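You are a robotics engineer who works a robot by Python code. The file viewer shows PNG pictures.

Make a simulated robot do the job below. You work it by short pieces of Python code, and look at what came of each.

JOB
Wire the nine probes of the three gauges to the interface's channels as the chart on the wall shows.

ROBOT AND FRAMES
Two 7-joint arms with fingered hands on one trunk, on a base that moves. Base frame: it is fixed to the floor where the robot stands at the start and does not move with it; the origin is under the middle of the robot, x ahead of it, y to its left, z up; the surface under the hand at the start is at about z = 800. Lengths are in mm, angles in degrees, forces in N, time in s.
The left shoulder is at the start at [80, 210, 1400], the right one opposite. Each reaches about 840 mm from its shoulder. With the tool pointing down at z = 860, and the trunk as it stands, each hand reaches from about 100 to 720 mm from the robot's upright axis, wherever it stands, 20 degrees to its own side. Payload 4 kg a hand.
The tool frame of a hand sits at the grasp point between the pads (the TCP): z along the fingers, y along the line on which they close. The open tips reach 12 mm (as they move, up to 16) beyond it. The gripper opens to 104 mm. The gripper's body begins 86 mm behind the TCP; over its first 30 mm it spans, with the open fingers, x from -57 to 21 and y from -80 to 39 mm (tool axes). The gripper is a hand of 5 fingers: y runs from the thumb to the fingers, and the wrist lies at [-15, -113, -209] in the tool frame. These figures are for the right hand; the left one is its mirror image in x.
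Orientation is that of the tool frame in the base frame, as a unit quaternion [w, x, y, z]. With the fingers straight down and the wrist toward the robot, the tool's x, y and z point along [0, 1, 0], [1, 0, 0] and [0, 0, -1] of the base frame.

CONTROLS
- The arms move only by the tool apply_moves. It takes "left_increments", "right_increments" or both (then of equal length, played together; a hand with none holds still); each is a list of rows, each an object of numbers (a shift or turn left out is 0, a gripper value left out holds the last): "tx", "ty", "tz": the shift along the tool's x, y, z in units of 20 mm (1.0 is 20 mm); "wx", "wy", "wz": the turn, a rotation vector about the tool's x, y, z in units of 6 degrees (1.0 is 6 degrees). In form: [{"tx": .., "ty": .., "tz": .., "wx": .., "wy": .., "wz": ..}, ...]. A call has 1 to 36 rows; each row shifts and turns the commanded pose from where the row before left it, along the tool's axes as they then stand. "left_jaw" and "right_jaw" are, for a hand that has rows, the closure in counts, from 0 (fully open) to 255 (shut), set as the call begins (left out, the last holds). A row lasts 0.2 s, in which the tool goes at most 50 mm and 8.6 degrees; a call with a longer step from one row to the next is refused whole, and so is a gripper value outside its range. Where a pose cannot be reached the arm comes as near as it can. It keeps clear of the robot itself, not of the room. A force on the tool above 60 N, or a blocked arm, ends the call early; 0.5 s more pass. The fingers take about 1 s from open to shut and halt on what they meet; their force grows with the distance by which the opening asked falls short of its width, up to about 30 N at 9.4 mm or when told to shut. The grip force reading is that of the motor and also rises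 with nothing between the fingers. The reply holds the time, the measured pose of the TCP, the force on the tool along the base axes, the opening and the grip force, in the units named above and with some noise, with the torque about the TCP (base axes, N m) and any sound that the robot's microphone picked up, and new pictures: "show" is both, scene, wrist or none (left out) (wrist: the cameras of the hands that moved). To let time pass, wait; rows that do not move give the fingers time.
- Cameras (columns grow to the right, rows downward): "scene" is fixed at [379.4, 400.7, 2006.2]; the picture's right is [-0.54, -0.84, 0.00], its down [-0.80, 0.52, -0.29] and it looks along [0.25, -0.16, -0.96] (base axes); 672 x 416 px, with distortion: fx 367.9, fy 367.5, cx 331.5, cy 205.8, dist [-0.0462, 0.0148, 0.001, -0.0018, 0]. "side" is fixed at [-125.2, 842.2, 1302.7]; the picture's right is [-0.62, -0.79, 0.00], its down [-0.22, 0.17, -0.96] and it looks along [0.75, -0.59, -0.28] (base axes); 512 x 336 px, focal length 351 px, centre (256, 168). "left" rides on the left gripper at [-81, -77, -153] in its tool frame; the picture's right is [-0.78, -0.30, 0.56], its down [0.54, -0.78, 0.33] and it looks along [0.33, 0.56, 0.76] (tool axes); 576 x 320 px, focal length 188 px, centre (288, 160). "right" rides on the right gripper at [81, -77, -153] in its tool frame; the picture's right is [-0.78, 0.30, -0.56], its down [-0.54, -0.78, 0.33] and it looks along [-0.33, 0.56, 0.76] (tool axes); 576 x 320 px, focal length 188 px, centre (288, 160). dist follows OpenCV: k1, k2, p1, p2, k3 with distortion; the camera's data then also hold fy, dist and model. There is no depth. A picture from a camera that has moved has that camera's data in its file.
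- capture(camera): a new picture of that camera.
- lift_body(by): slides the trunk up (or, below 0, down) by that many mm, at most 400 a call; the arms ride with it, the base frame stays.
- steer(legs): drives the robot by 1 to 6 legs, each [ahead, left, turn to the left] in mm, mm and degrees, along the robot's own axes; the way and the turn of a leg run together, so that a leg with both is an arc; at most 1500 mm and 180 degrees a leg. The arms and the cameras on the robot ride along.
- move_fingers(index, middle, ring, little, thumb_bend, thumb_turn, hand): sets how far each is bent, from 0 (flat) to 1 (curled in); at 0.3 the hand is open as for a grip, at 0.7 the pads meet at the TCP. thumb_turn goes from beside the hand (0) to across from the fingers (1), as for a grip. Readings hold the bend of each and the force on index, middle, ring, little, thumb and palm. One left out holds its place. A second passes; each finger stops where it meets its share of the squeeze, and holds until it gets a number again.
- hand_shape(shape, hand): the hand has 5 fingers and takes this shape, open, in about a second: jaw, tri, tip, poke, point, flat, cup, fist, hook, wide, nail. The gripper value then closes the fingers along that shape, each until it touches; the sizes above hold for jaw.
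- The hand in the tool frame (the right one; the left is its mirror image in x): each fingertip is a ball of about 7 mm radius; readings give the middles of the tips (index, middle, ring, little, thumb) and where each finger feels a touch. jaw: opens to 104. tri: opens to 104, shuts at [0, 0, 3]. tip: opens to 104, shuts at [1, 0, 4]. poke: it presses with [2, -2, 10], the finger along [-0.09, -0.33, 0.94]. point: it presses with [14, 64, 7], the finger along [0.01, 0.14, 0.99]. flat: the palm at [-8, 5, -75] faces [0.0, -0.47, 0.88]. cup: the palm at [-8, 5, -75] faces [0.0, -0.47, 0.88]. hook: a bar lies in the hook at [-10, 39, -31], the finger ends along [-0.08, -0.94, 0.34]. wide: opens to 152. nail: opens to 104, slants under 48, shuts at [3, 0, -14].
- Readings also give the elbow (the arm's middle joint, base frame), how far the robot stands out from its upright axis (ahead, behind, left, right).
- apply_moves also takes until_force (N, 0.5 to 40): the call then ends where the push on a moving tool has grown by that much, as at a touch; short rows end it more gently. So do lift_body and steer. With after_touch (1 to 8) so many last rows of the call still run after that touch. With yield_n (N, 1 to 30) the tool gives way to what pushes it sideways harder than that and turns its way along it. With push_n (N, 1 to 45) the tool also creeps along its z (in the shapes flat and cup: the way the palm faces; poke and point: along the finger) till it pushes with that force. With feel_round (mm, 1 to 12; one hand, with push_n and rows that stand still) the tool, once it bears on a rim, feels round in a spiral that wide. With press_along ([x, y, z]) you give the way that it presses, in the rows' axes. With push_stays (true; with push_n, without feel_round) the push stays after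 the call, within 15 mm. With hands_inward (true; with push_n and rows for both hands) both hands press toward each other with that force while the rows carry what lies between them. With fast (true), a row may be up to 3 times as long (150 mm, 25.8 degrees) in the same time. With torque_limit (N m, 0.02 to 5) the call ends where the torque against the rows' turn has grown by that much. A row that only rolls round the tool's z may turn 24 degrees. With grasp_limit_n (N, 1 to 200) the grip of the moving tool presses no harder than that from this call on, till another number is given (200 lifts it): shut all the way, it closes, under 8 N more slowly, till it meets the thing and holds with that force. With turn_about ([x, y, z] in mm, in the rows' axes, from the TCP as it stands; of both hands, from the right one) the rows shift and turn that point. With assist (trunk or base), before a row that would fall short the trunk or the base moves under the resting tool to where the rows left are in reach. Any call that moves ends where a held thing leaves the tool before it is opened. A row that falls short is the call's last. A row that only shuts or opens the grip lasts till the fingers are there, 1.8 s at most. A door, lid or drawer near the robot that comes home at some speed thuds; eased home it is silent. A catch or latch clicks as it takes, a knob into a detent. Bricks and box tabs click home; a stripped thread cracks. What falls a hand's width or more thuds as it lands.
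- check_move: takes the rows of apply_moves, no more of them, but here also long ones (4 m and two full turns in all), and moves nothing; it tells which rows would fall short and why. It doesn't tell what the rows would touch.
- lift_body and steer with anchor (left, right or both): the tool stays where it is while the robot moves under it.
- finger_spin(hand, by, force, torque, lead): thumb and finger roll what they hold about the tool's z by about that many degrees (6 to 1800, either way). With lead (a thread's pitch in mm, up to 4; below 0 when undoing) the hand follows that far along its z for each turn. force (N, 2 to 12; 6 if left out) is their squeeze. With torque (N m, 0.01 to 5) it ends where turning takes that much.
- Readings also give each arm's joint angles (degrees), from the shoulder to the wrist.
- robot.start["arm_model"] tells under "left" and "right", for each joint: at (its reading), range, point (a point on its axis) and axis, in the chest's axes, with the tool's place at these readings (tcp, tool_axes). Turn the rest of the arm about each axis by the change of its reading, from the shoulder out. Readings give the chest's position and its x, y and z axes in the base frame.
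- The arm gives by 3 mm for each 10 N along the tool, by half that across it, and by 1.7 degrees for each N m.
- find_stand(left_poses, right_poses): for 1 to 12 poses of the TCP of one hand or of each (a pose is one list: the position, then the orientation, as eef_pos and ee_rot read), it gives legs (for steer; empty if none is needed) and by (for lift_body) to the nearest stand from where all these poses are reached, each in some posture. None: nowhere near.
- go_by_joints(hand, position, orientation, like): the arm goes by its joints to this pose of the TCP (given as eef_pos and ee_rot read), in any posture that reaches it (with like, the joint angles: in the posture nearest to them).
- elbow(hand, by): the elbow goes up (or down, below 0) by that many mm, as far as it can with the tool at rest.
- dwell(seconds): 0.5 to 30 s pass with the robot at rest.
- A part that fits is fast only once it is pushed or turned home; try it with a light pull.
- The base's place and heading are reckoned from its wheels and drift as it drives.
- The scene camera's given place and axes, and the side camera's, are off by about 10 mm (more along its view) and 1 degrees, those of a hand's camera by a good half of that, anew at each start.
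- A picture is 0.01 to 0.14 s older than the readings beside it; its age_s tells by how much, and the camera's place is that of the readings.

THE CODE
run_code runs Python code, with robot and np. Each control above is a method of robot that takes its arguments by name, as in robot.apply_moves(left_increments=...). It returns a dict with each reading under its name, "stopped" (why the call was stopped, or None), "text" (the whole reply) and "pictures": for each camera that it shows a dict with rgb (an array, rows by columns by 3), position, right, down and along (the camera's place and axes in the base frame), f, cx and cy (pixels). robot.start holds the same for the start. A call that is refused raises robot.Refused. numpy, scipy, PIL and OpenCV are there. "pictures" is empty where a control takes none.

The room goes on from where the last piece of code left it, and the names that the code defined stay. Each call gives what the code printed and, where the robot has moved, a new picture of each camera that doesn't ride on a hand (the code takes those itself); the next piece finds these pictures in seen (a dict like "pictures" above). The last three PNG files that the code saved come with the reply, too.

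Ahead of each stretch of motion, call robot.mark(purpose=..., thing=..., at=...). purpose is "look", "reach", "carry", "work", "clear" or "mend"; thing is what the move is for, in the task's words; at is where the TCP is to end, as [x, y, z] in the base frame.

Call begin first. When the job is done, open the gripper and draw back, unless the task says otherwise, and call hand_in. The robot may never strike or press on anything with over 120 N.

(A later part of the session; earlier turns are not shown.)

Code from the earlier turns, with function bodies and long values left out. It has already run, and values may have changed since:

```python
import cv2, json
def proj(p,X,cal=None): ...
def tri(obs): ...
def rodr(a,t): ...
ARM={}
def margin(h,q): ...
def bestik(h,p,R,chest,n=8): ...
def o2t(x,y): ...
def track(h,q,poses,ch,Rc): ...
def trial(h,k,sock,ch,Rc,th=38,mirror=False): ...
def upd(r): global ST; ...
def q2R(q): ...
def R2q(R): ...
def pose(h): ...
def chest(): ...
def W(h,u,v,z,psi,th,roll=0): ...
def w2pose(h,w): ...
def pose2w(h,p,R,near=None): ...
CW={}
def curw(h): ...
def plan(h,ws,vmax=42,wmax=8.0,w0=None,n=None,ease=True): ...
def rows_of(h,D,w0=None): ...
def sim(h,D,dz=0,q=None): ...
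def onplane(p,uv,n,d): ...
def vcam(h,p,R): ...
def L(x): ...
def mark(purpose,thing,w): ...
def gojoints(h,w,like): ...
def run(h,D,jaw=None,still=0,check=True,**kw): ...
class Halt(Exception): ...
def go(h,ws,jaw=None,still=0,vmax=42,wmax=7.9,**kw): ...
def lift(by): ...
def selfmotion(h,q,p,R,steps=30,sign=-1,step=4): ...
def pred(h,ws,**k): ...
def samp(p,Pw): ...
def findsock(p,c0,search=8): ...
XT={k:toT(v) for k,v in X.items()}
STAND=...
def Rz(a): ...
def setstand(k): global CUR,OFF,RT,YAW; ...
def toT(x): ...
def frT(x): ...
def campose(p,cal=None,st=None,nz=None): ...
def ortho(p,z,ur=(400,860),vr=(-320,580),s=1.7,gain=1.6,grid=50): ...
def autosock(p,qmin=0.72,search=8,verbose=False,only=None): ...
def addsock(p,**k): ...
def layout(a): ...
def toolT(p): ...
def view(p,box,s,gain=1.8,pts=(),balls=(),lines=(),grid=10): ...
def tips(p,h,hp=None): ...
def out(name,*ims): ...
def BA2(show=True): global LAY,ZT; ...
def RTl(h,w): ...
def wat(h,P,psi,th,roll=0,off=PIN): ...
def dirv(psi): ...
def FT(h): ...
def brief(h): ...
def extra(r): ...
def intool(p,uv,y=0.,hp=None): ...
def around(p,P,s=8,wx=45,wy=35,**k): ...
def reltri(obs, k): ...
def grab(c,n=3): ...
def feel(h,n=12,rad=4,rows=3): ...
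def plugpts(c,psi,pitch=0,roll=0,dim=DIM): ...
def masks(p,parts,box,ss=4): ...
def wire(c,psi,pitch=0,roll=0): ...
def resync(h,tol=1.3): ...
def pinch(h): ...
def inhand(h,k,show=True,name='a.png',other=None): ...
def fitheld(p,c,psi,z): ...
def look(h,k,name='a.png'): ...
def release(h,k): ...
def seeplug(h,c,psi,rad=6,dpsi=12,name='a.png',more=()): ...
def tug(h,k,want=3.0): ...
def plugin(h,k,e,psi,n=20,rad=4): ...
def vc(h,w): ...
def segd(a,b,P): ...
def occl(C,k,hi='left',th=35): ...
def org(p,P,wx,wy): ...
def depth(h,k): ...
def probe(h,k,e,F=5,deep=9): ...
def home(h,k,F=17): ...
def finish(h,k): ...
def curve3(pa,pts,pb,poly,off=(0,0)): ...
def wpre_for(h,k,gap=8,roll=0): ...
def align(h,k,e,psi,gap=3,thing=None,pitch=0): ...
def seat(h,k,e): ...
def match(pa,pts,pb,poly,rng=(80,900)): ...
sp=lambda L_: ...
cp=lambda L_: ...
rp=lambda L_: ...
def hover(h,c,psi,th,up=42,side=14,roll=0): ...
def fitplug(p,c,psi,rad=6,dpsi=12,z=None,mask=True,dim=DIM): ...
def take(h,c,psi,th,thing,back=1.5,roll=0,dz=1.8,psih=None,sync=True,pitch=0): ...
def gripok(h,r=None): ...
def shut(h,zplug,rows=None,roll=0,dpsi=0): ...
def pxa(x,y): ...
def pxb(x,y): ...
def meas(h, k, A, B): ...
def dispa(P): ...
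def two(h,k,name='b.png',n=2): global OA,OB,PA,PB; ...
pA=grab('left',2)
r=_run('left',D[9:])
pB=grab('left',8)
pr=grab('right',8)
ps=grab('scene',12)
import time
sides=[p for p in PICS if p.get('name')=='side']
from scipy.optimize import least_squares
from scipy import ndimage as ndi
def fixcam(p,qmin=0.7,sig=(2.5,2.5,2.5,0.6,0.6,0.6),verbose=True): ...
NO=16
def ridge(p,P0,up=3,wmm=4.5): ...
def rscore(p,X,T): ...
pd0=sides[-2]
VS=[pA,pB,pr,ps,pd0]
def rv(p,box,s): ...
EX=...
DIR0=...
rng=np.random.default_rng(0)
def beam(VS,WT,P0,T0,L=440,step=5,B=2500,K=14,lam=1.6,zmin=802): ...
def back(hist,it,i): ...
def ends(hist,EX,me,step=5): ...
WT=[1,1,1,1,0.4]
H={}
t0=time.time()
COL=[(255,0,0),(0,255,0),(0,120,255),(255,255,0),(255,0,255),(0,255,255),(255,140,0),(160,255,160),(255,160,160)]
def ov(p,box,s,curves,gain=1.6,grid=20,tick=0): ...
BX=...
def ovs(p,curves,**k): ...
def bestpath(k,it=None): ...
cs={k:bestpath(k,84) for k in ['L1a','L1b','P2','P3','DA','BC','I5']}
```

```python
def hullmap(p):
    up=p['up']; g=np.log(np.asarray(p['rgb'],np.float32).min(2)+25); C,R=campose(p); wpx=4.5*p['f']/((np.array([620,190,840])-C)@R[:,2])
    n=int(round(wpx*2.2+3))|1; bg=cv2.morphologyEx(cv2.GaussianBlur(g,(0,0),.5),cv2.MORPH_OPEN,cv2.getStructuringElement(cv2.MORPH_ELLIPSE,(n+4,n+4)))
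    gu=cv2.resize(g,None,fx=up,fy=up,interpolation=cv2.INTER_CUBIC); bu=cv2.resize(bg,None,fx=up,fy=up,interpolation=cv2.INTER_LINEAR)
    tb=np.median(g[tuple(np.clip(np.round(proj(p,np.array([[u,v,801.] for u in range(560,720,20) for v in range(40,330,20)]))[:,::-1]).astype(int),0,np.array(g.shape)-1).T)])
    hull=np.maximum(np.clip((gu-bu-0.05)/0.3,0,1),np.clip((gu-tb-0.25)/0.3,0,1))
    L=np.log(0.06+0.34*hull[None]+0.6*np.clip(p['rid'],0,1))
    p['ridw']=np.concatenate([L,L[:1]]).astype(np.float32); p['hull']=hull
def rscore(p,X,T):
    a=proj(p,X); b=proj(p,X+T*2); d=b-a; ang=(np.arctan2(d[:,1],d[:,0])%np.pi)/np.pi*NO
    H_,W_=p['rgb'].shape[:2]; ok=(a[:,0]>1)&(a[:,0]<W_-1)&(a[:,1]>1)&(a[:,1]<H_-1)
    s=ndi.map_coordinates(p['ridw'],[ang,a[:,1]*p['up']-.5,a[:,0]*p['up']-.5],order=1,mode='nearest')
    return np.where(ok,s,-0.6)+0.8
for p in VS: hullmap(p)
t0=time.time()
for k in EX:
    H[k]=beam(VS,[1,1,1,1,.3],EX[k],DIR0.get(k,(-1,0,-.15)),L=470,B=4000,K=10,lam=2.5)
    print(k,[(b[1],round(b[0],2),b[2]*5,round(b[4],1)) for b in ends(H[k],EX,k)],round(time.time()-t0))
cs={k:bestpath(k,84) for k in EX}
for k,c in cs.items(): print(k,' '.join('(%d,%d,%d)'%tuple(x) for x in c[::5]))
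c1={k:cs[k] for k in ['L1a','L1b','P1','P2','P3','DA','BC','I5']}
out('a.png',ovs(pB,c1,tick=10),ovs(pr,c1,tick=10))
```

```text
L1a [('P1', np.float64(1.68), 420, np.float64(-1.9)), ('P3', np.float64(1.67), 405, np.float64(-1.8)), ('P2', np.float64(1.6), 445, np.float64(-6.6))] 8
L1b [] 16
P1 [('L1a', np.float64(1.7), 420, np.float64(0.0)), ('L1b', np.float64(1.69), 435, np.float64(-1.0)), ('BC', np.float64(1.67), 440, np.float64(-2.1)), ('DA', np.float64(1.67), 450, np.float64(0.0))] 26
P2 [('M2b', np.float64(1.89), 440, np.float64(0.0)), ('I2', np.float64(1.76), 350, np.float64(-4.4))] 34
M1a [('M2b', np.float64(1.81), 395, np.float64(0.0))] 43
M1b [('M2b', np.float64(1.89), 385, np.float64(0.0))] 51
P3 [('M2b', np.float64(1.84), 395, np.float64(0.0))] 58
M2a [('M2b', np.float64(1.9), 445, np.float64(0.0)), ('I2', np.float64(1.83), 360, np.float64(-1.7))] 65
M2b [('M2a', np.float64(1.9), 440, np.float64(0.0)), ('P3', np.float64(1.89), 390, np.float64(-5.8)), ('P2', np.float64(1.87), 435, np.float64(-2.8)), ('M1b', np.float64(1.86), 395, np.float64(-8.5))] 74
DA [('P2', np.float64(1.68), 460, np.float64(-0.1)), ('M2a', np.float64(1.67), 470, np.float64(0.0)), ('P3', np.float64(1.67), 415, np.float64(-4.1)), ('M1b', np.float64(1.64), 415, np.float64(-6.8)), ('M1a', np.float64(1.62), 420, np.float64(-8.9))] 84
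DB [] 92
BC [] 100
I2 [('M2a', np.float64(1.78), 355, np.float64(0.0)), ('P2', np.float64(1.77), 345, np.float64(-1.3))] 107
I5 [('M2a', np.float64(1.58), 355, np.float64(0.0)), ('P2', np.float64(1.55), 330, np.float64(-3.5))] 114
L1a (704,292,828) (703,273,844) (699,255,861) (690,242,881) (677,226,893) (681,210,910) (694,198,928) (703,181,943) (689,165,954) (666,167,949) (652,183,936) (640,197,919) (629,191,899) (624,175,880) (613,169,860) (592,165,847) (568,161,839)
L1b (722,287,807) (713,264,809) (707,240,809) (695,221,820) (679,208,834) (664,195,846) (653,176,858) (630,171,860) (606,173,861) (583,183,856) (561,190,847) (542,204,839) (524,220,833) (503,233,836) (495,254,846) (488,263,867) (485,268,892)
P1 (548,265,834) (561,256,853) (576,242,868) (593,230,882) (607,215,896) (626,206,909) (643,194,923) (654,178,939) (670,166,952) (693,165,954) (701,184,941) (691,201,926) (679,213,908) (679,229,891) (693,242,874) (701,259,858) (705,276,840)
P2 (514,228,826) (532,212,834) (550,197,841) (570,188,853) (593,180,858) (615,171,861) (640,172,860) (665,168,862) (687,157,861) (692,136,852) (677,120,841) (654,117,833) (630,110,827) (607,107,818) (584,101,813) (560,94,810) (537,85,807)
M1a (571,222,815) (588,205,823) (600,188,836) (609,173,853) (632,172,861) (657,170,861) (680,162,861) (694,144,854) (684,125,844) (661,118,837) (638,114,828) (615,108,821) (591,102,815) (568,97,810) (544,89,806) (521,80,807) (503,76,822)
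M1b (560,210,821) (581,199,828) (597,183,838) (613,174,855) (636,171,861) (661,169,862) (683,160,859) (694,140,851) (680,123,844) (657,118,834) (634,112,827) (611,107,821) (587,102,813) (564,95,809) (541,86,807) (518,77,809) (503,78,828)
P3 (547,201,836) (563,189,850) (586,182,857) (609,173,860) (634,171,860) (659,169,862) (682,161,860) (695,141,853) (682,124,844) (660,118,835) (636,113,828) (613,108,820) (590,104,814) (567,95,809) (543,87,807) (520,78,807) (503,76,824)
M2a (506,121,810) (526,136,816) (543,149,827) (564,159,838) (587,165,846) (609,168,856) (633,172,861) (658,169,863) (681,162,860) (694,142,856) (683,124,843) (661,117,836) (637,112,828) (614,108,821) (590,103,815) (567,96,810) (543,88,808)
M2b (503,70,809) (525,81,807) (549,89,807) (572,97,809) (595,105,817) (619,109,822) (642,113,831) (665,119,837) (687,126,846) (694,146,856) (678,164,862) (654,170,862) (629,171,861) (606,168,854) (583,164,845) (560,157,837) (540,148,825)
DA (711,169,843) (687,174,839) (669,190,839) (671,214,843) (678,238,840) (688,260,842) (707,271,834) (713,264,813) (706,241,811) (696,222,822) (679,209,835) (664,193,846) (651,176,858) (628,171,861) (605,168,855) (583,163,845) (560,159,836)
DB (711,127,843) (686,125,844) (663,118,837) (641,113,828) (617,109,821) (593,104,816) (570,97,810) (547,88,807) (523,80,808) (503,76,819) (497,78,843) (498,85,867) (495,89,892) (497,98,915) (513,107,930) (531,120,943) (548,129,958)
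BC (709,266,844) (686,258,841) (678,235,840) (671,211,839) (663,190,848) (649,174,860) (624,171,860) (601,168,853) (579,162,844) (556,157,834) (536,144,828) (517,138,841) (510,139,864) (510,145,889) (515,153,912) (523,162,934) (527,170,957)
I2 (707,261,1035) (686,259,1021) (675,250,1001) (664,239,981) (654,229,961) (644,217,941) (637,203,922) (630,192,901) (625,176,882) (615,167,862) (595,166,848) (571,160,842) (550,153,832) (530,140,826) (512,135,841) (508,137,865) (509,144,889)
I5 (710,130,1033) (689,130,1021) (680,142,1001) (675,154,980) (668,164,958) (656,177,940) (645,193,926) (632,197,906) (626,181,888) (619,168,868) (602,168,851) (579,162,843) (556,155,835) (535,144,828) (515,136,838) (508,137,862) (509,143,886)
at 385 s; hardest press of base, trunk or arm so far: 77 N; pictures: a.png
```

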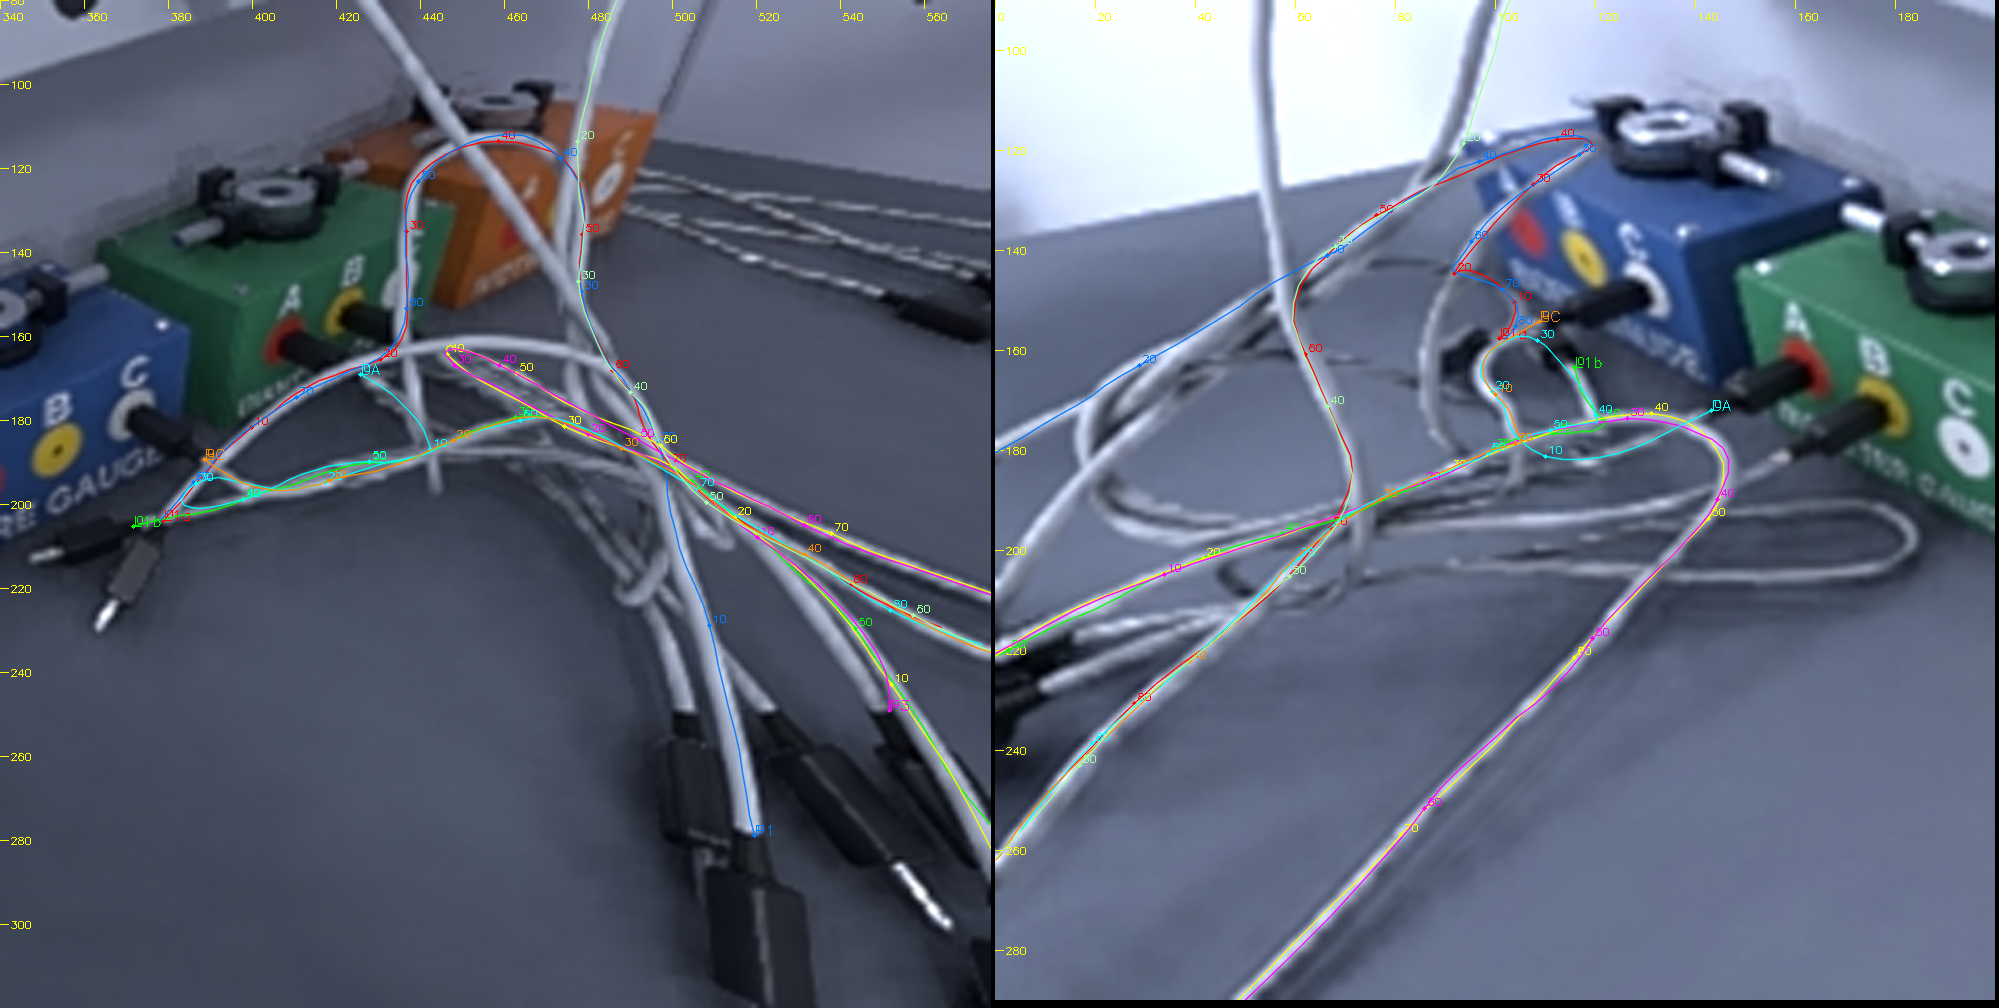

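```python
print(ARM['right']['rng'].tolist(),ARM['left']['rng'].tolist()); print([l for l in r['text'].split('\n') if l.startswith(('trunk','robot','stands','chest'))]); brief('right'); print(STAND)
def simB(h,ws,db=(0,0,0),q=None,w0=None):
    # base shifted by db (table frame); start from the present posture
    db=np.array([*db,0,0,0.]); D=plan(h,[w-db for w in ws],w0=w0); o=sim(h,D,q=q)
    return o
def summ(h,o,db=(0,0,0)):
    q=o[-1][0]; return 'q%s err%.0f m%.0f/%.0f elb%s'%(np.round(q).astype(int).tolist(),max(a[1] for a in o),margin(h,q).min(),min(margin(h,a[0]).min() for a in o),np.round(o[-1][2]+db).astype(int).tolist())
for k in ['BA','BB','DC','WA','WC','I1','I4','I7','I9']:
    for dv in [-100,0,120]:
        w=wat('right',XT[k]-[12,0,0],0,33,0); wm=w+[-100,0,60,45,0,0]
        o=simB('right',[wm,w],(0,dv,0)); print(k,dv,summ('right',o,(0,dv,0)))
```

```text
[[-107.0, 107.0], [-66.0, 124.0], [-147.0, 147.0], [2.0, 147.0], [-164.0, 164.0], [-115.0, 115.0], [-172.0, 172.0]] [[-107.0, 107.0], [-66.0, 124.0], [-147.0, 147.0], [2.0, 147.0], [-164.0, 164.0], [-115.0, 115.0], [-172.0, 172.0]]
['trunk travel left (down, up): [-703.0, 137.0]', 'robot x, y, heading: [131.1, 182.4, 6.3]', 'stands out: [572.0, 270.0, 497.0, 496.0]', 'chest position: [134.7, 181.3, 1329.6]', 'chest axes: [[0.9944, 0.1057, -0.0022], [-0.1057, 0.9944, 0.0], [0.0022, 0.0002, 1.0]]']
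right w [ 695.2 -119.1  960.    99.9   32.9  -25. ] dcmd [0.6 0.9 1.1 0.  0.  0.2] F [-0.2 -0.8  0.4] wid 23.8 gf 0.1 q [ 42  19  -7  72  70 -74 -51] elb [ 298  -97 1038] cz 1329.6
{0: array([ 6.1, -7.7,  3. ]), 1: array([ 5.9, -8. ,  0.9]), 2: array([  5.9, -10.8,   0.9]), 3: array([  6. , -10.4,   0.5])}
BA -100 q[-56, 62, -26, 4, -18, -64, 168] err122 m2/2 elb[393, 60, 1174]
BA 0 q[-52, 60, -21, 4, -25, -70, 167] err71 m2/2 elb[401, 146, 1164]
BA 120 q[-45, 57, -23, 4, -26, -75, 166] err16 m2/2 elb[416, 241, 1152]
BB -100 q[-54, 61, -24, 4, -21, -67, 168] err100 m2/2 elb[396, 55, 1170]
BB 0 q[-50, 59, -20, 4, -26, -72, 167] err50 m2/2 elb[406, 138, 1160]
BB 120 q[-41, 54, -24, 8, -26, -78, 164] err0 m6/6 elb[420, 221, 1140]
DC -100 q[-41, 53, -24, 10, -26, -79, 164] err0 m8/8 elb[420, -2, 1136]
DC 0 q[-18, 36, -37, 44, -26, -85, 154] err0 m18/18 elb[399, -9, 1077]
DC 120 q[9, 25, -46, 60, -31, -79, 142] err0 m30/30 elb[354, 42, 1053]
WA -100 q[-19, 36, -37, 43, -26, -85, 154] err0 m18/18 elb[400, -105, 1078]
WA 0 q[4, 27, -46, 58, -29, -81, 145] err0 m27/27 elb[365, -70, 1057]
WA 120 q[19, 19, -34, 65, -37, -67, 128] err0 m44/42 elb[315, 36, 1040]
WC -100 q[1, 29, -45, 56, -28, -82, 147] err0 m25/25 elb[372, -163, 1059]
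WC 0 q[16, 21, -40, 64, -35, -72, 133] err0 m39/39 elb[326, -85, 1044]
WC 120 q[20, 18, -17, 64, -38, -55, 114] err0 m58/41 elb[308, 42, 1038]
I1 -100 q[-56, 77, -12, 4, -33, -87, 158] err56 m2/2 elb[404, 90, 1242]
I1 0 q[-52, 76, 1, 4, -47, -94, 155] err5 m2/2 elb[417, 178, 1237]
I1 120 q[-45, 49, 4, 53, -52, -103, 132] err0 m12/6 elb[391, 226, 1119]
I4 -100 q[-51, 66, 5, 22, -52, -98, 147] err0 m17/7 elb[407, 61, 1190]
I4 0 q[-43, 48, 2, 56, -51, -103, 131] err0 m12/6 elb[391, 96, 1112]
I4 120 q[-24, 35, -10, 78, -44, -103, 119] err0 m12/10 elb[383, 133, 1072]
I7 -100 q[-39, 43, 0, 63, -50, -103, 127] err0 m12/6 elb[389, -25, 1098]
I7 0 q[-21, 34, -11, 79, -43, -103, 118] err0 m12/10 elb[382, 5, 1069]
I7 120 q[1, 27, -18, 90, -37, -96, 107] err0 m19/19 elb[361, 65, 1054]
I9 -100 q[-24, 35, -10, 78, -44, -103, 119] err0 m12/10 elb[383, -88, 1072]
I9 0 q[-4, 28, -17, 88, -38, -98, 110] err0 m17/17 elb[367, -43, 1057]
I9 120 q[15, 26, -18, 92, -31, -88, 98] err0 m27/26 elb[348, 38, 1051]
at 385 s; hardest press of base, trunk or arm so far: 77 N; pictures: none, as the robot has not moved
```

```python
print(CW)
for nm,c,psi in [('M2b',(478,62,808),200),('M2a',(488,113,809),208)]:
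  for h in ['right','left']:
    for th in [15,25,33]:
        p_=psi if h=='right' else psi-360
        w=wat(h,np.array(c,float),p_,th,0); wm=(w+CW[h])/2+[0,0,90,0,0,0]
        o=simB(h,[wm,w]); print(nm,h,th,summ(h,o),'wrist',np.round(o[-1][3]))
def campos(h,w):
    R=RTl(h,w); s=1 if h=='right' else -1
    return w[:3]+R@np.array([81*s,-77,-153]),R@np.array([-.33*s,.56,.76]),R@np.array([-.78,.3*s,-.56*s]),R@np.array([-.54*s,-.78,.33])
def seepx(h,w,P):
    C,a,r_,d=campos(h,w); x=np.array(P)-C; return np.round([288+188*x@r_/(x@a),160+188*x@d/(x@a),x@a])
K=np.array([615,195,870.])
for w in [W('right',660,40,850,100,33,-15),W('right',640,40,860,110,33,0),W('right',600,60,880,130,30,0),W('right',560,60,870,150,30,0),W('right',480,62,860,200,25,0),W('right',540,90,880,70,30,0),W('right',520,110,880,40,30,0)]:
    print(w,campos('right',w)[0],seepx('right',w,K))
```

```text
{'left': array([ 680.,  450.,  959., -100.,   33.,   25.]), 'right': array([ 694.6, -120.1,  958.9,   99.9,   32.9,  -25.1])}
M2b right 15 q[46, 27, -80, 70, 66, -88, -85] err0 m27/11 elb[319, -157, 1061] wrist [ 582.  -21. 1010.]
M2b right 25 q[35, 35, -79, 59, 77, -89, -80] err0 m26/10 elb[367, -158, 1080] wrist [614.  -9. 995.]
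M2b right 33 q[25, 39, -78, 48, 84, -92, -80] err0 m23/10 elb[399, -143, 1093] wrist [638.  -1. 978.]
M2b left 15 q[-31, 8, -4, 75, 36, -62, -42] err0 m53/26 elb[258, 364, 1030] wrist [ 505.  192. 1010.]
M2b left 25 q[-27, 12, -3, 67, 45, -68, -45] err0 m47/23 elb[279, 354, 1032] wrist [537. 204. 995.]
M2b left 33 q[-24, 16, -3, 59, 51, -72, -47] err0 m43/21 elb[298, 348, 1036] wrist [560. 213. 978.]
M2a right 15 q[28, 34, -78, 63, 73, -84, -84] err0 m31/14 elb[375, -140, 1077] wrist [ 603.   45. 1011.]
M2a right 25 q[17, 40, -76, 50, 82, -87, -82] err0 m28/13 elb[414, -120, 1095] wrist [633.  61. 996.]
M2a right 33 q[7, 43, -75, 37, 88, -91, -83] err0 m24/12 elb[438, -92, 1107] wrist [655.  73. 979.]
M2a left 15 q[-27, 1, 1, 81, 36, -62, -42] err0 m53/26 elb[228, 379, 1030] wrist [ 496.  246. 1011.]
M2a left 25 q[-23, 5, 2, 74, 44, -69, -45] err0 m46/23 elb[248, 369, 1029] wrist [526. 262. 996.]
M2a left 33 q[-19, 9, 2, 67, 49, -74, -47] err0 m41/20 elb[266, 363, 1031] wrist [548. 273. 979.]
[660.  40. 850. 100.  33. -15.] [545.5   4.2 996.6] [127. 145. 182.]
[640.  40. 860. 110.  33.   0.] [ 572.9   -0.8 1032.4] [168. 128. 216.]
[600.  60. 880. 130.  30.   0.] [ 545.1    5.6 1053. ] [244. 112. 258.]
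[560.  60. 870. 150.  30.   0.] [ 527.    -9.9 1043. ] [305. 101. 269.]
[480.  62. 860. 200.  25.   0.] [ 498.1  -13.3 1032.9] [451. 184. 218.]
[540.  90. 880.  70.  30.   0.] [ 465.5  110.4 1053. ] [197. 139. 225.]
[520. 110. 880.  40.  30.   0.] [ 465.6  164.9 1053. ] [174. 164. 204.]
at 385 s; hardest press of base, trunk or arm so far: 77 N; pictures: none, as the robot has not moved
```

```python
w1=W('right',640,45,865,108,33,-15)
ws=[W('right',665,-40,925,103,33,-21),w1]
pred('right',ws); mark('reach','plug of a loose lead',w1)
go('right',ws)
pr2=grab('right',8); fixcam(pr2)
out('a.png',view(pr2,(0,0,288,290),5,gain=2.0,grid=20))
```

```text
pred right n 6 q [ 30.3   4.7 -17.3  75.6  63.  -60.1 -47.3] err 0.0 minmargin 42 elb [ 242.4  -54.7 1028.9] elb vmin -93 elb zmin 1029 wrist [ 533.6 -122.6  997.1]
right w [641.2  46.6 865.1 107.6  33.  -14.8] dcmd [ 1.2  1.6  0.1 -0.4  0.   0.2] F [ 0.2 -1.2  0.9] wid 23.8 gf 0.0 q [ 29   4 -16  77  62 -60 -47] elb [ 236  -50 1027] cz 1329.6
at 387 s; hardest press of base, trunk or arm so far: 77 N; pictures: scene, side, a.png
```

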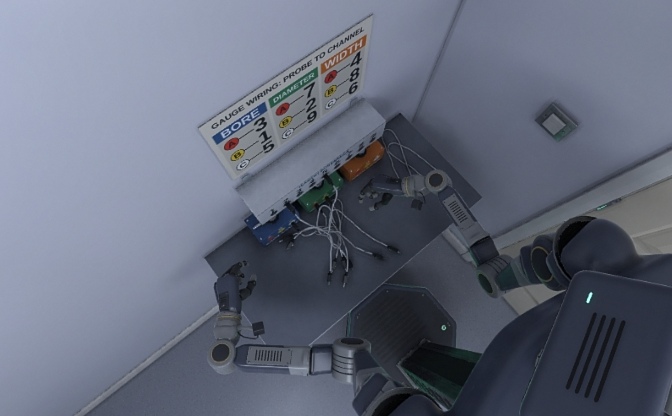

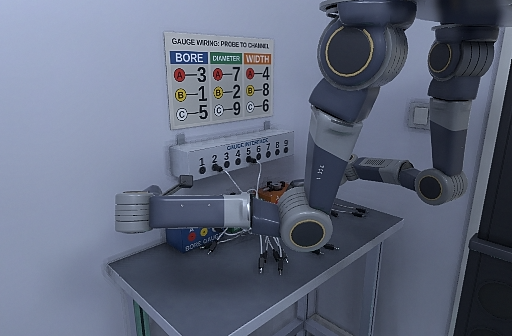

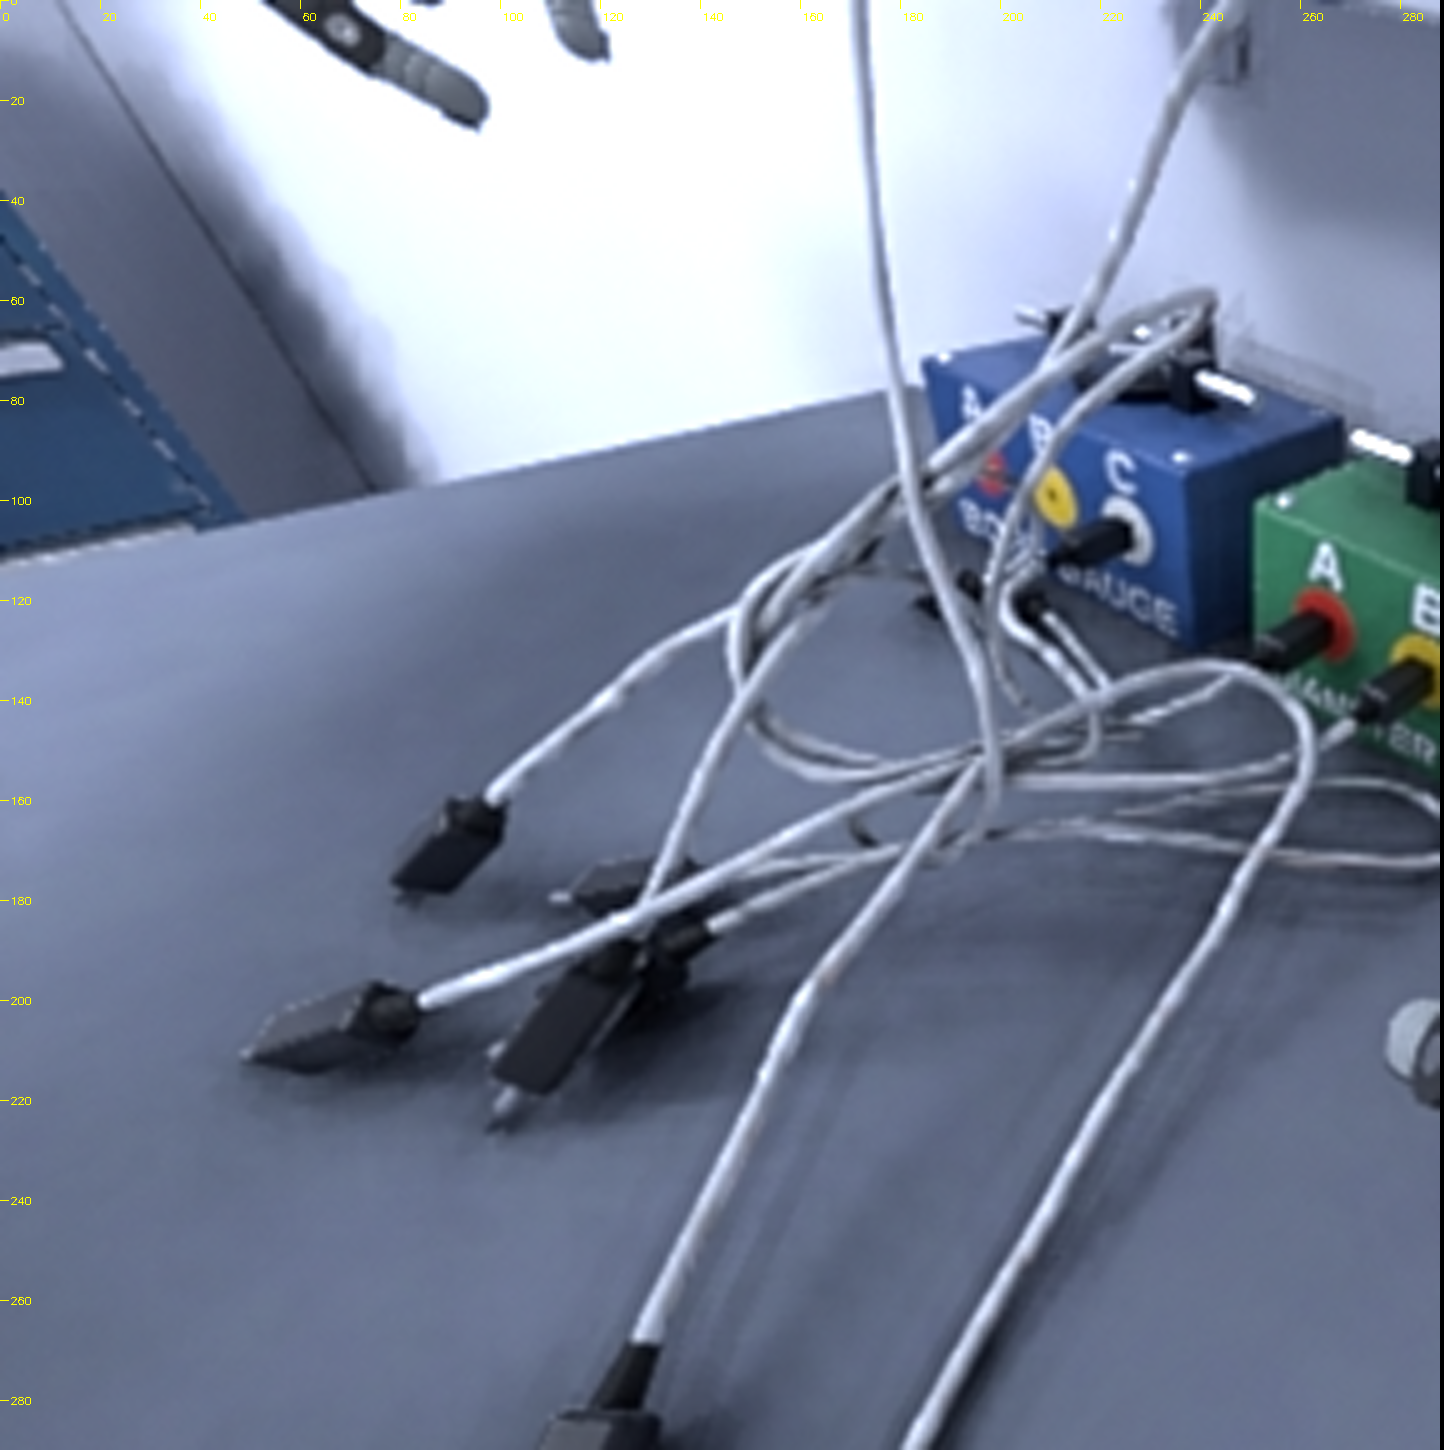

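```python
print(autosock(pr2,qmin=0.4,verbose=True).keys())
out('a.png',view(pr2,(130,70,240,180),13,gain=2.0,grid=10))
out('b.png',view(pB,(430,140,530,235),13,gain=1.4,grid=10))
```

```text
right I9(-0.1 0.8) BB(-2.6 3.1) BC(-2.2 2.2) DA(-1.1 1.7) DB(-0.8 1.8) DC(-0.4 1.8)
dict_keys(['I9', 'BB', 'BC', 'DA', 'DB', 'DC'])
at 387 s; hardest press of base, trunk or arm so far: 77 N; pictures: a.png, b.png
```

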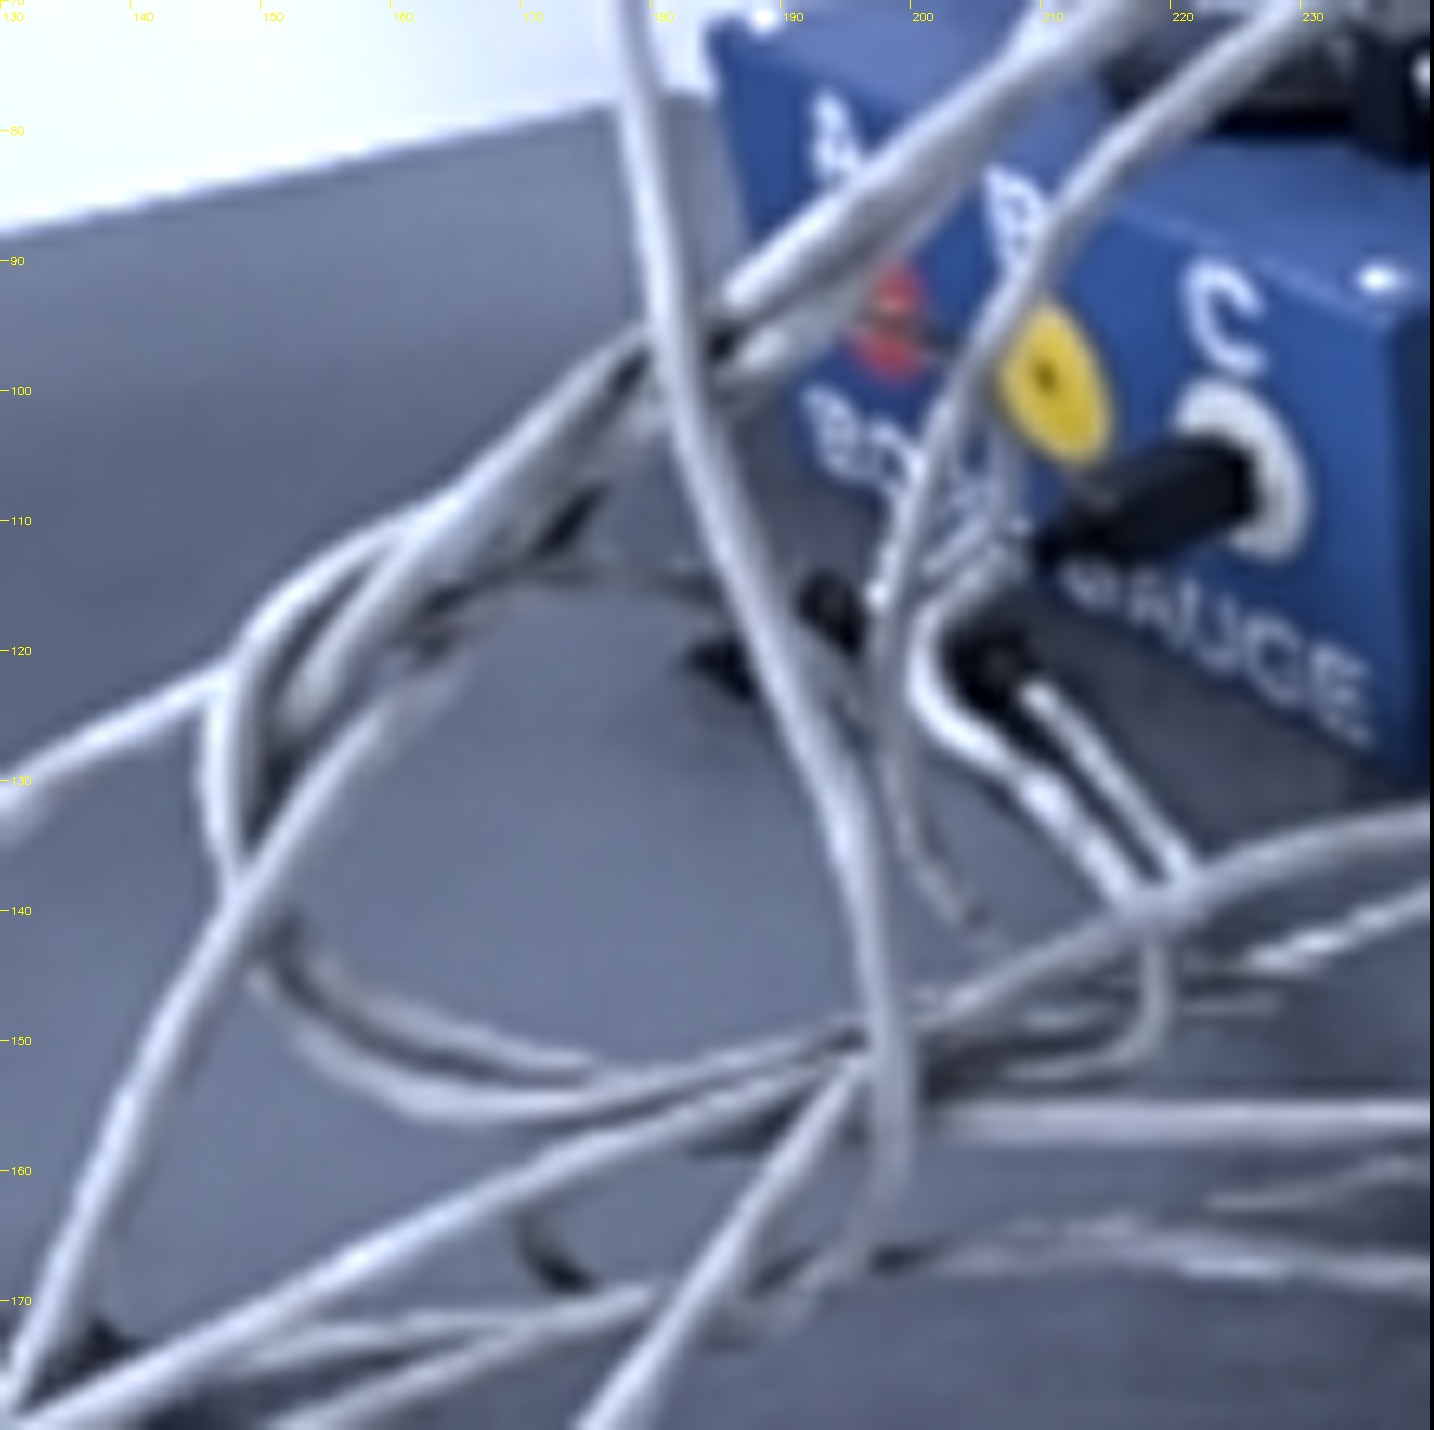

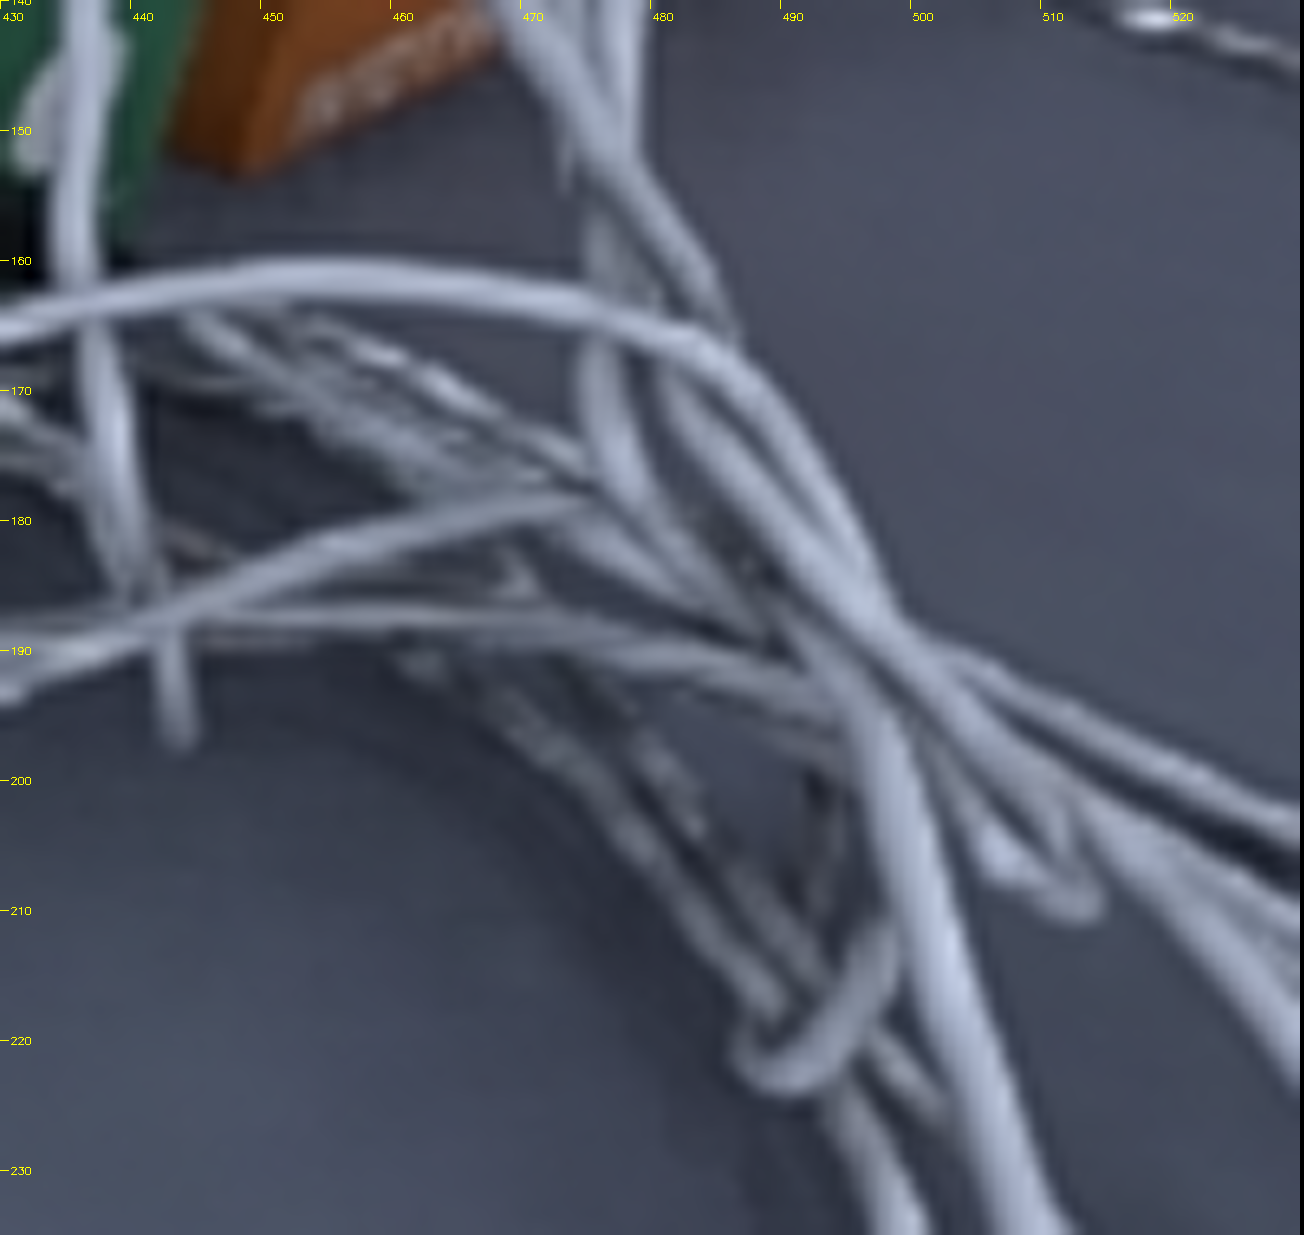

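```python
def fixcam(p,qmin=0.7,sig=(2.5,2.5,2.5,0.6,0.6,0.6),verbose=True,only=None):
    p['nz']=np.zeros(6); o=autosock(p,qmin=qmin,only=only)
    if len(o)<1: print('no sockets'); return
    X=np.array([XT[k] for k in o]); U=np.array([o[k][0] for k in o])
    def f(x):
        p['nz']=x; return np.concatenate([((proj(p,X)-U)/0.3).ravel(),x/np.array(sig)])
    s=least_squares(f,np.zeros(6),loss='soft_l1'); p['nz']=s.x
    if verbose: print(p['name'],len(o),'nz',np.round(s.x,2),'rms',np.round(np.sqrt(np.mean((proj(p,X)-U)**2)),2))
fixcam(pr2,qmin=0.4,only=['I9','BB','DC','DB'])
ridge(pr2,[620,190,860]); hullmap(pr2); BX[id(pr2)]=((70,40,300,220),5,1.9)
from scipy.interpolate import CubicSpline, splprep, splev, BSpline
def resamp(P,n):
    P=np.array(P,float); s=np.concatenate([[0],np.cumsum(np.linalg.norm(np.diff(P,axis=0),axis=1))]); Q=CubicSpline(s,P)(np.linspace(0,s[-1],400))
    s=np.concatenate([[0],np.cumsum(np.linalg.norm(np.diff(Q,axis=0),axis=1))]); t=np.linspace(0,s[-1],n); return np.stack([np.interp(t,s,Q[:,i]) for i in range(3)],1)
def clen(c): return np.linalg.norm(np.diff(c,axis=0),axis=1).sum()
def T3(*obs): 
    X=tri(list(obs)); print(np.round(X,1),[np.round(np.linalg.norm(proj(p,X)[0]-u),1) for p,u in obs]); return X
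print('small loop'); T3((pB,(489,223)),(pr2,(170,164)),(pr,(45,204))); T3((pr2,(188,172)),(pr,(60,211)),(pB,(492,211)))
print('loops'); T3((pB,(513,209)),(pr2,(148,136)),(pr,(17,180))); T3((pB,(506,206)),(pr2,(151,137)),(pr,(21,182)))
print('raised low'); T3((pB,(443,197)),(pA,(414,298)),(pr2,(204,141)),(pr,(92,180)))
print('L4 bend'); T3((pA,(399.5,280)),(ps,(315.5,233)),(pB,(417,192)),(pd0,(241,234)))
print('M1 bend'); T3((pr,(184,198)),(ps,(337,199.5)),(pA,(480,270)))
print('arch'); T3((pr,(80,142)),(pB,(440,162)),(pd0,(251,214)))
print('BC low'); T3((pr2,(218,150)),(pr,(104,187)),(pB,(440,188)))
```

```text
right 4 nz [-0.   0.9 -0.2 -0.1 -0.1 -0.1] rms 0.09
small loop
[599.  207.8 833.1] [np.float64(0.2), np.float64(1.3), np.float64(1.5)]
[605.4 180.5 831.7] [np.float64(1.5), np.float64(3.6), np.float64(2.4)]
loops
[589.8 215.9 876.6] [np.float64(4.5), np.float64(2.8), np.float64(2.0)]
[593.1 214.3 874.4] [np.float64(0.7), np.float64(1.3), np.float64(1.0)]
raised low
[655.6 212.  838.8] [np.float64(0.2), np.float64(0.5), np.float64(1.2), np.float64(0.9)]
L4 bend
[677.1 228.9 836.4] [np.float64(2.1), np.float64(0.9), np.float64(5.4), np.float64(0.7)]
M1 bend
[732.6  99.7 801.1] [np.float64(0.3), np.float64(2.0), np.float64(6.3)]
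arch
[661.9 214.4 902.8] [np.float64(3.7), np.float64(8.7), np.float64(3.9)]
BC low
[664.4 191.  832.2] [np.float64(3.2), np.float64(4.2), np.float64(5.8)]
at 387 s; hardest press of base, trunk or arm so far: 77 N; pictures: none, as the robot has not moved
```

```python
from scipy.optimize import minimize
INIT={
'M2':[EX['M2b'],(549,89,807),(595,105,817),(642,113,831),(687,126,846),(694,146,856),(678,164,862),(629,171,861),(583,164,845),(540,148,825),EX['M2a']],
'M3':[EX['I2'],(688,259,1021),(664,239,981),(637,203,922),(626,178,885),(620,165,858),(610,172,835),(602,192,826),(599,208,833),(602,196,846),(615,170,846),(645,145,840),(680,130,841),EX['DB']],
'M1':[EX['M1a'],(600,196,829),(635,170,826),(680,150,812),(718,138,804),(733,112,803),(712,93,803),(675,112,810),(635,155,825),(598,186,829),EX['M1b']],
'L3':[EX['DA'],(687,174,839),(667,192,833),(656,211,840),(658,217,865),(672,213,897),(694,198,928),(703,181,943),(689,165,954),(666,167,949),(652,183,936),(628,204,910),(607,215,896),(576,242,868),EX['P1']],
'L2':[EX['I5'],(690,131,1022),(680,142,1001),(668,164,958),(650,186,925),(625,205,898),(600,214,884),(593,212,870),(605,198,858),(635,188,846),(664,196,834),(678,232,836),(687,258,841),EX['BC']],
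'L1':[EX['L1a'],(703,273,844),(690,242,881),(662,216,902),(630,207,908),(600,213,897),(586,214,878),(598,195,857),(630,180,845),(665,185,830),(695,221,818),(709,250,809),EX['L1b']],
'L4':[EX['P2'],(550,197,841),(593,180,858),(625,173,861),(653,180,856),(675,210,840),(678,228,838),(662,225,852),(635,212,872),(605,207,880),(580,204,868),EX['P3']]}
def smaps(p):
    L=np.exp(p['ridw'][:NO]); p['sm']={}
    for s in [1.6,0.8,0.3]:
        A=np.array([cv2.GaussianBlur(l,(0,0),s*p['up']) for l in L]); A=(A+0.5*np.roll(A,1,0)+0.5*np.roll(A,-1,0))/2
        p['sm'][s]=np.log(np.concatenate([A,A[:1]])+0.12).astype(np.float32)
def sscore(p,X,T,s):
    a=proj(p,X); b=proj(p,X+T*2); d=b-a; ang=(np.arctan2(d[:,1],d[:,0])%np.pi)/np.pi*NO
    H_,W_=p['rgb'].shape[:2]; ok=(a[:,0]>1)&(a[:,0]<W_-1)&(a[:,1]>1)&(a[:,1]<H_-1)
    return np.where(ok,ndi.map_coordinates(p['sm'][s],[ang,a[:,1]*p['up']-.5,a[:,0]*p['up']-.5],order=1,mode='nearest'),-0.5)
def snake(C,VS,WT,scales=(1.6,0.8,0.3),iters=60,kb=14.,N=88):
    C={k:resamp(v,N) for k,v in C.items()}
    D2=np.diff(np.eye(N),2,axis=0); D3=np.diff(np.eye(N),3,axis=0); A=(D2.T@D2*0.25+D3.T@D3*1.0)*kb/25; A[0,0]+=3; A[-1,-1]+=3
    E0={k:(c[0].copy(),c[-1].copy()) for k,c in C.items()}
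    for s in scales:
        tau={1.6:1.6,0.8:0.8,0.3:0.35}[s]; M=np.linalg.inv(np.eye(N)/tau+A)
        for it in range(iters):
            ks=list(C); X=np.vstack([C[k] for k in ks]); T=np.vstack([np.gradient(C[k],axis=0) for k in ks]); T/=np.linalg.norm(T,axis=1)[:,None]
            g=np.zeros_like(X)
            XX=np.vstack([X+e*.5 for e in np.eye(3)]+[X-e*.5 for e in np.eye(3)]); TT=np.tile(T,(6,1))
            sc=sum(w*sscore(p,XX,TT,s) for p,w in zip(VS,WT)).reshape(6,-1); g=(sc[:3]-sc[3:]).T
            from scipy.spatial import cKDTree
            Xd=np.vstack([X,(X[1:]+X[:-1])/2]); idx=np.concatenate([np.arange(len(X)),np.arange(len(X)-1)]); good=np.concatenate([np.ones(len(X),bool),(np.arange(1,len(X))%N)>0])
            Xd,idx=Xd[good],idx[good]
            for i,j in cKDTree(Xd).query_pairs(4.8):
                a,b=idx[i],idx[j]
                if a//N==b//N and abs(a-b)<5: continue
                d=Xd[i]-Xd[j]; n=np.linalg.norm(d)+1e-6; f=d/n*(4.8-n)*0.15; g[a]+=f; g[b]-=f
            g[:,2]+=np.clip(803-X[:,2],0,5); g-=(g*T).sum(1)[:,None]*T
            for i,k in enumerate(ks):
                b=C[k]/tau+g[i*N:(i+1)*N]; b[0]+=3*E0[k][0]; b[-1]+=3*E0[k][1]; C[k]=M@b
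                if it%5==4: C[k]=resamp(C[k],N)
    return C
VS=[pA,pB,pr,pr2,ps,pd0]; WT=[1,1,1,1,1,.3]
for p in VS: smaps(p)
CC=snake(INIT,VS,WT)
for k,c in CC.items(): print(k,round(clen(c)),' '.join('(%d,%d,%d)'%tuple(x) for x in c[::7]))
out('a.png',ovs(pB,CC),ovs(pr,CC)); out('b.png',ovs(pr2,CC)); out('c.png',ovs(ps,CC),ov(pA,(340,220,520,320),5,CC))
```

```text
M2 444 (500,70,809) (532,84,806) (566,95,810) (599,105,817) (633,111,827) (666,119,838) (693,135,852) (678,163,861) (644,170,862) (609,169,856) (577,162,842) (546,151,829) (517,134,819)
M3 416 (709,260,1031) (684,256,1016) (668,244,989) (654,228,962) (642,213,935) (631,196,908) (625,176,882) (615,167,853) (599,188,839) (614,174,855) (636,154,839) (664,139,844) (696,130,841)
M1 455 (572,224,818) (592,196,829) (621,178,833) (649,157,822) (681,150,812) (713,136,813) (733,109,806) (707,93,810) (677,112,821) (654,139,827) (633,168,830) (601,181,840) (575,202,825)
L3 449 (709,170,844) (677,181,837) (655,208,839) (661,221,871) (677,215,902) (694,197,929) (699,172,951) (667,166,950) (647,188,929) (628,209,908) (601,223,889) (578,242,869) (556,260,847)
L2 424 (709,127,1031) (685,134,1013) (676,152,986) (668,166,956) (654,187,934) (635,200,910) (608,213,894) (592,206,868) (612,187,851) (645,187,848) (669,204,840) (678,237,840) (695,264,841)
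L1 450 (703,293,830) (702,264,851) (692,239,875) (670,221,897) (639,212,912) (608,214,898) (588,209,872) (603,184,859) (631,173,843) (661,184,829) (686,208,829) (702,237,815) (715,270,809)
L4 382 (514,225,826) (537,207,836) (560,191,848) (588,181,857) (617,175,857) (647,172,860) (664,195,848) (674,223,846) (655,221,862) (630,207,873) (604,212,883) (578,204,869) (558,202,846)
at 387 s; hardest press of base, trunk or arm so far: 77 N; pictures: a.png, b.png, c.png
```

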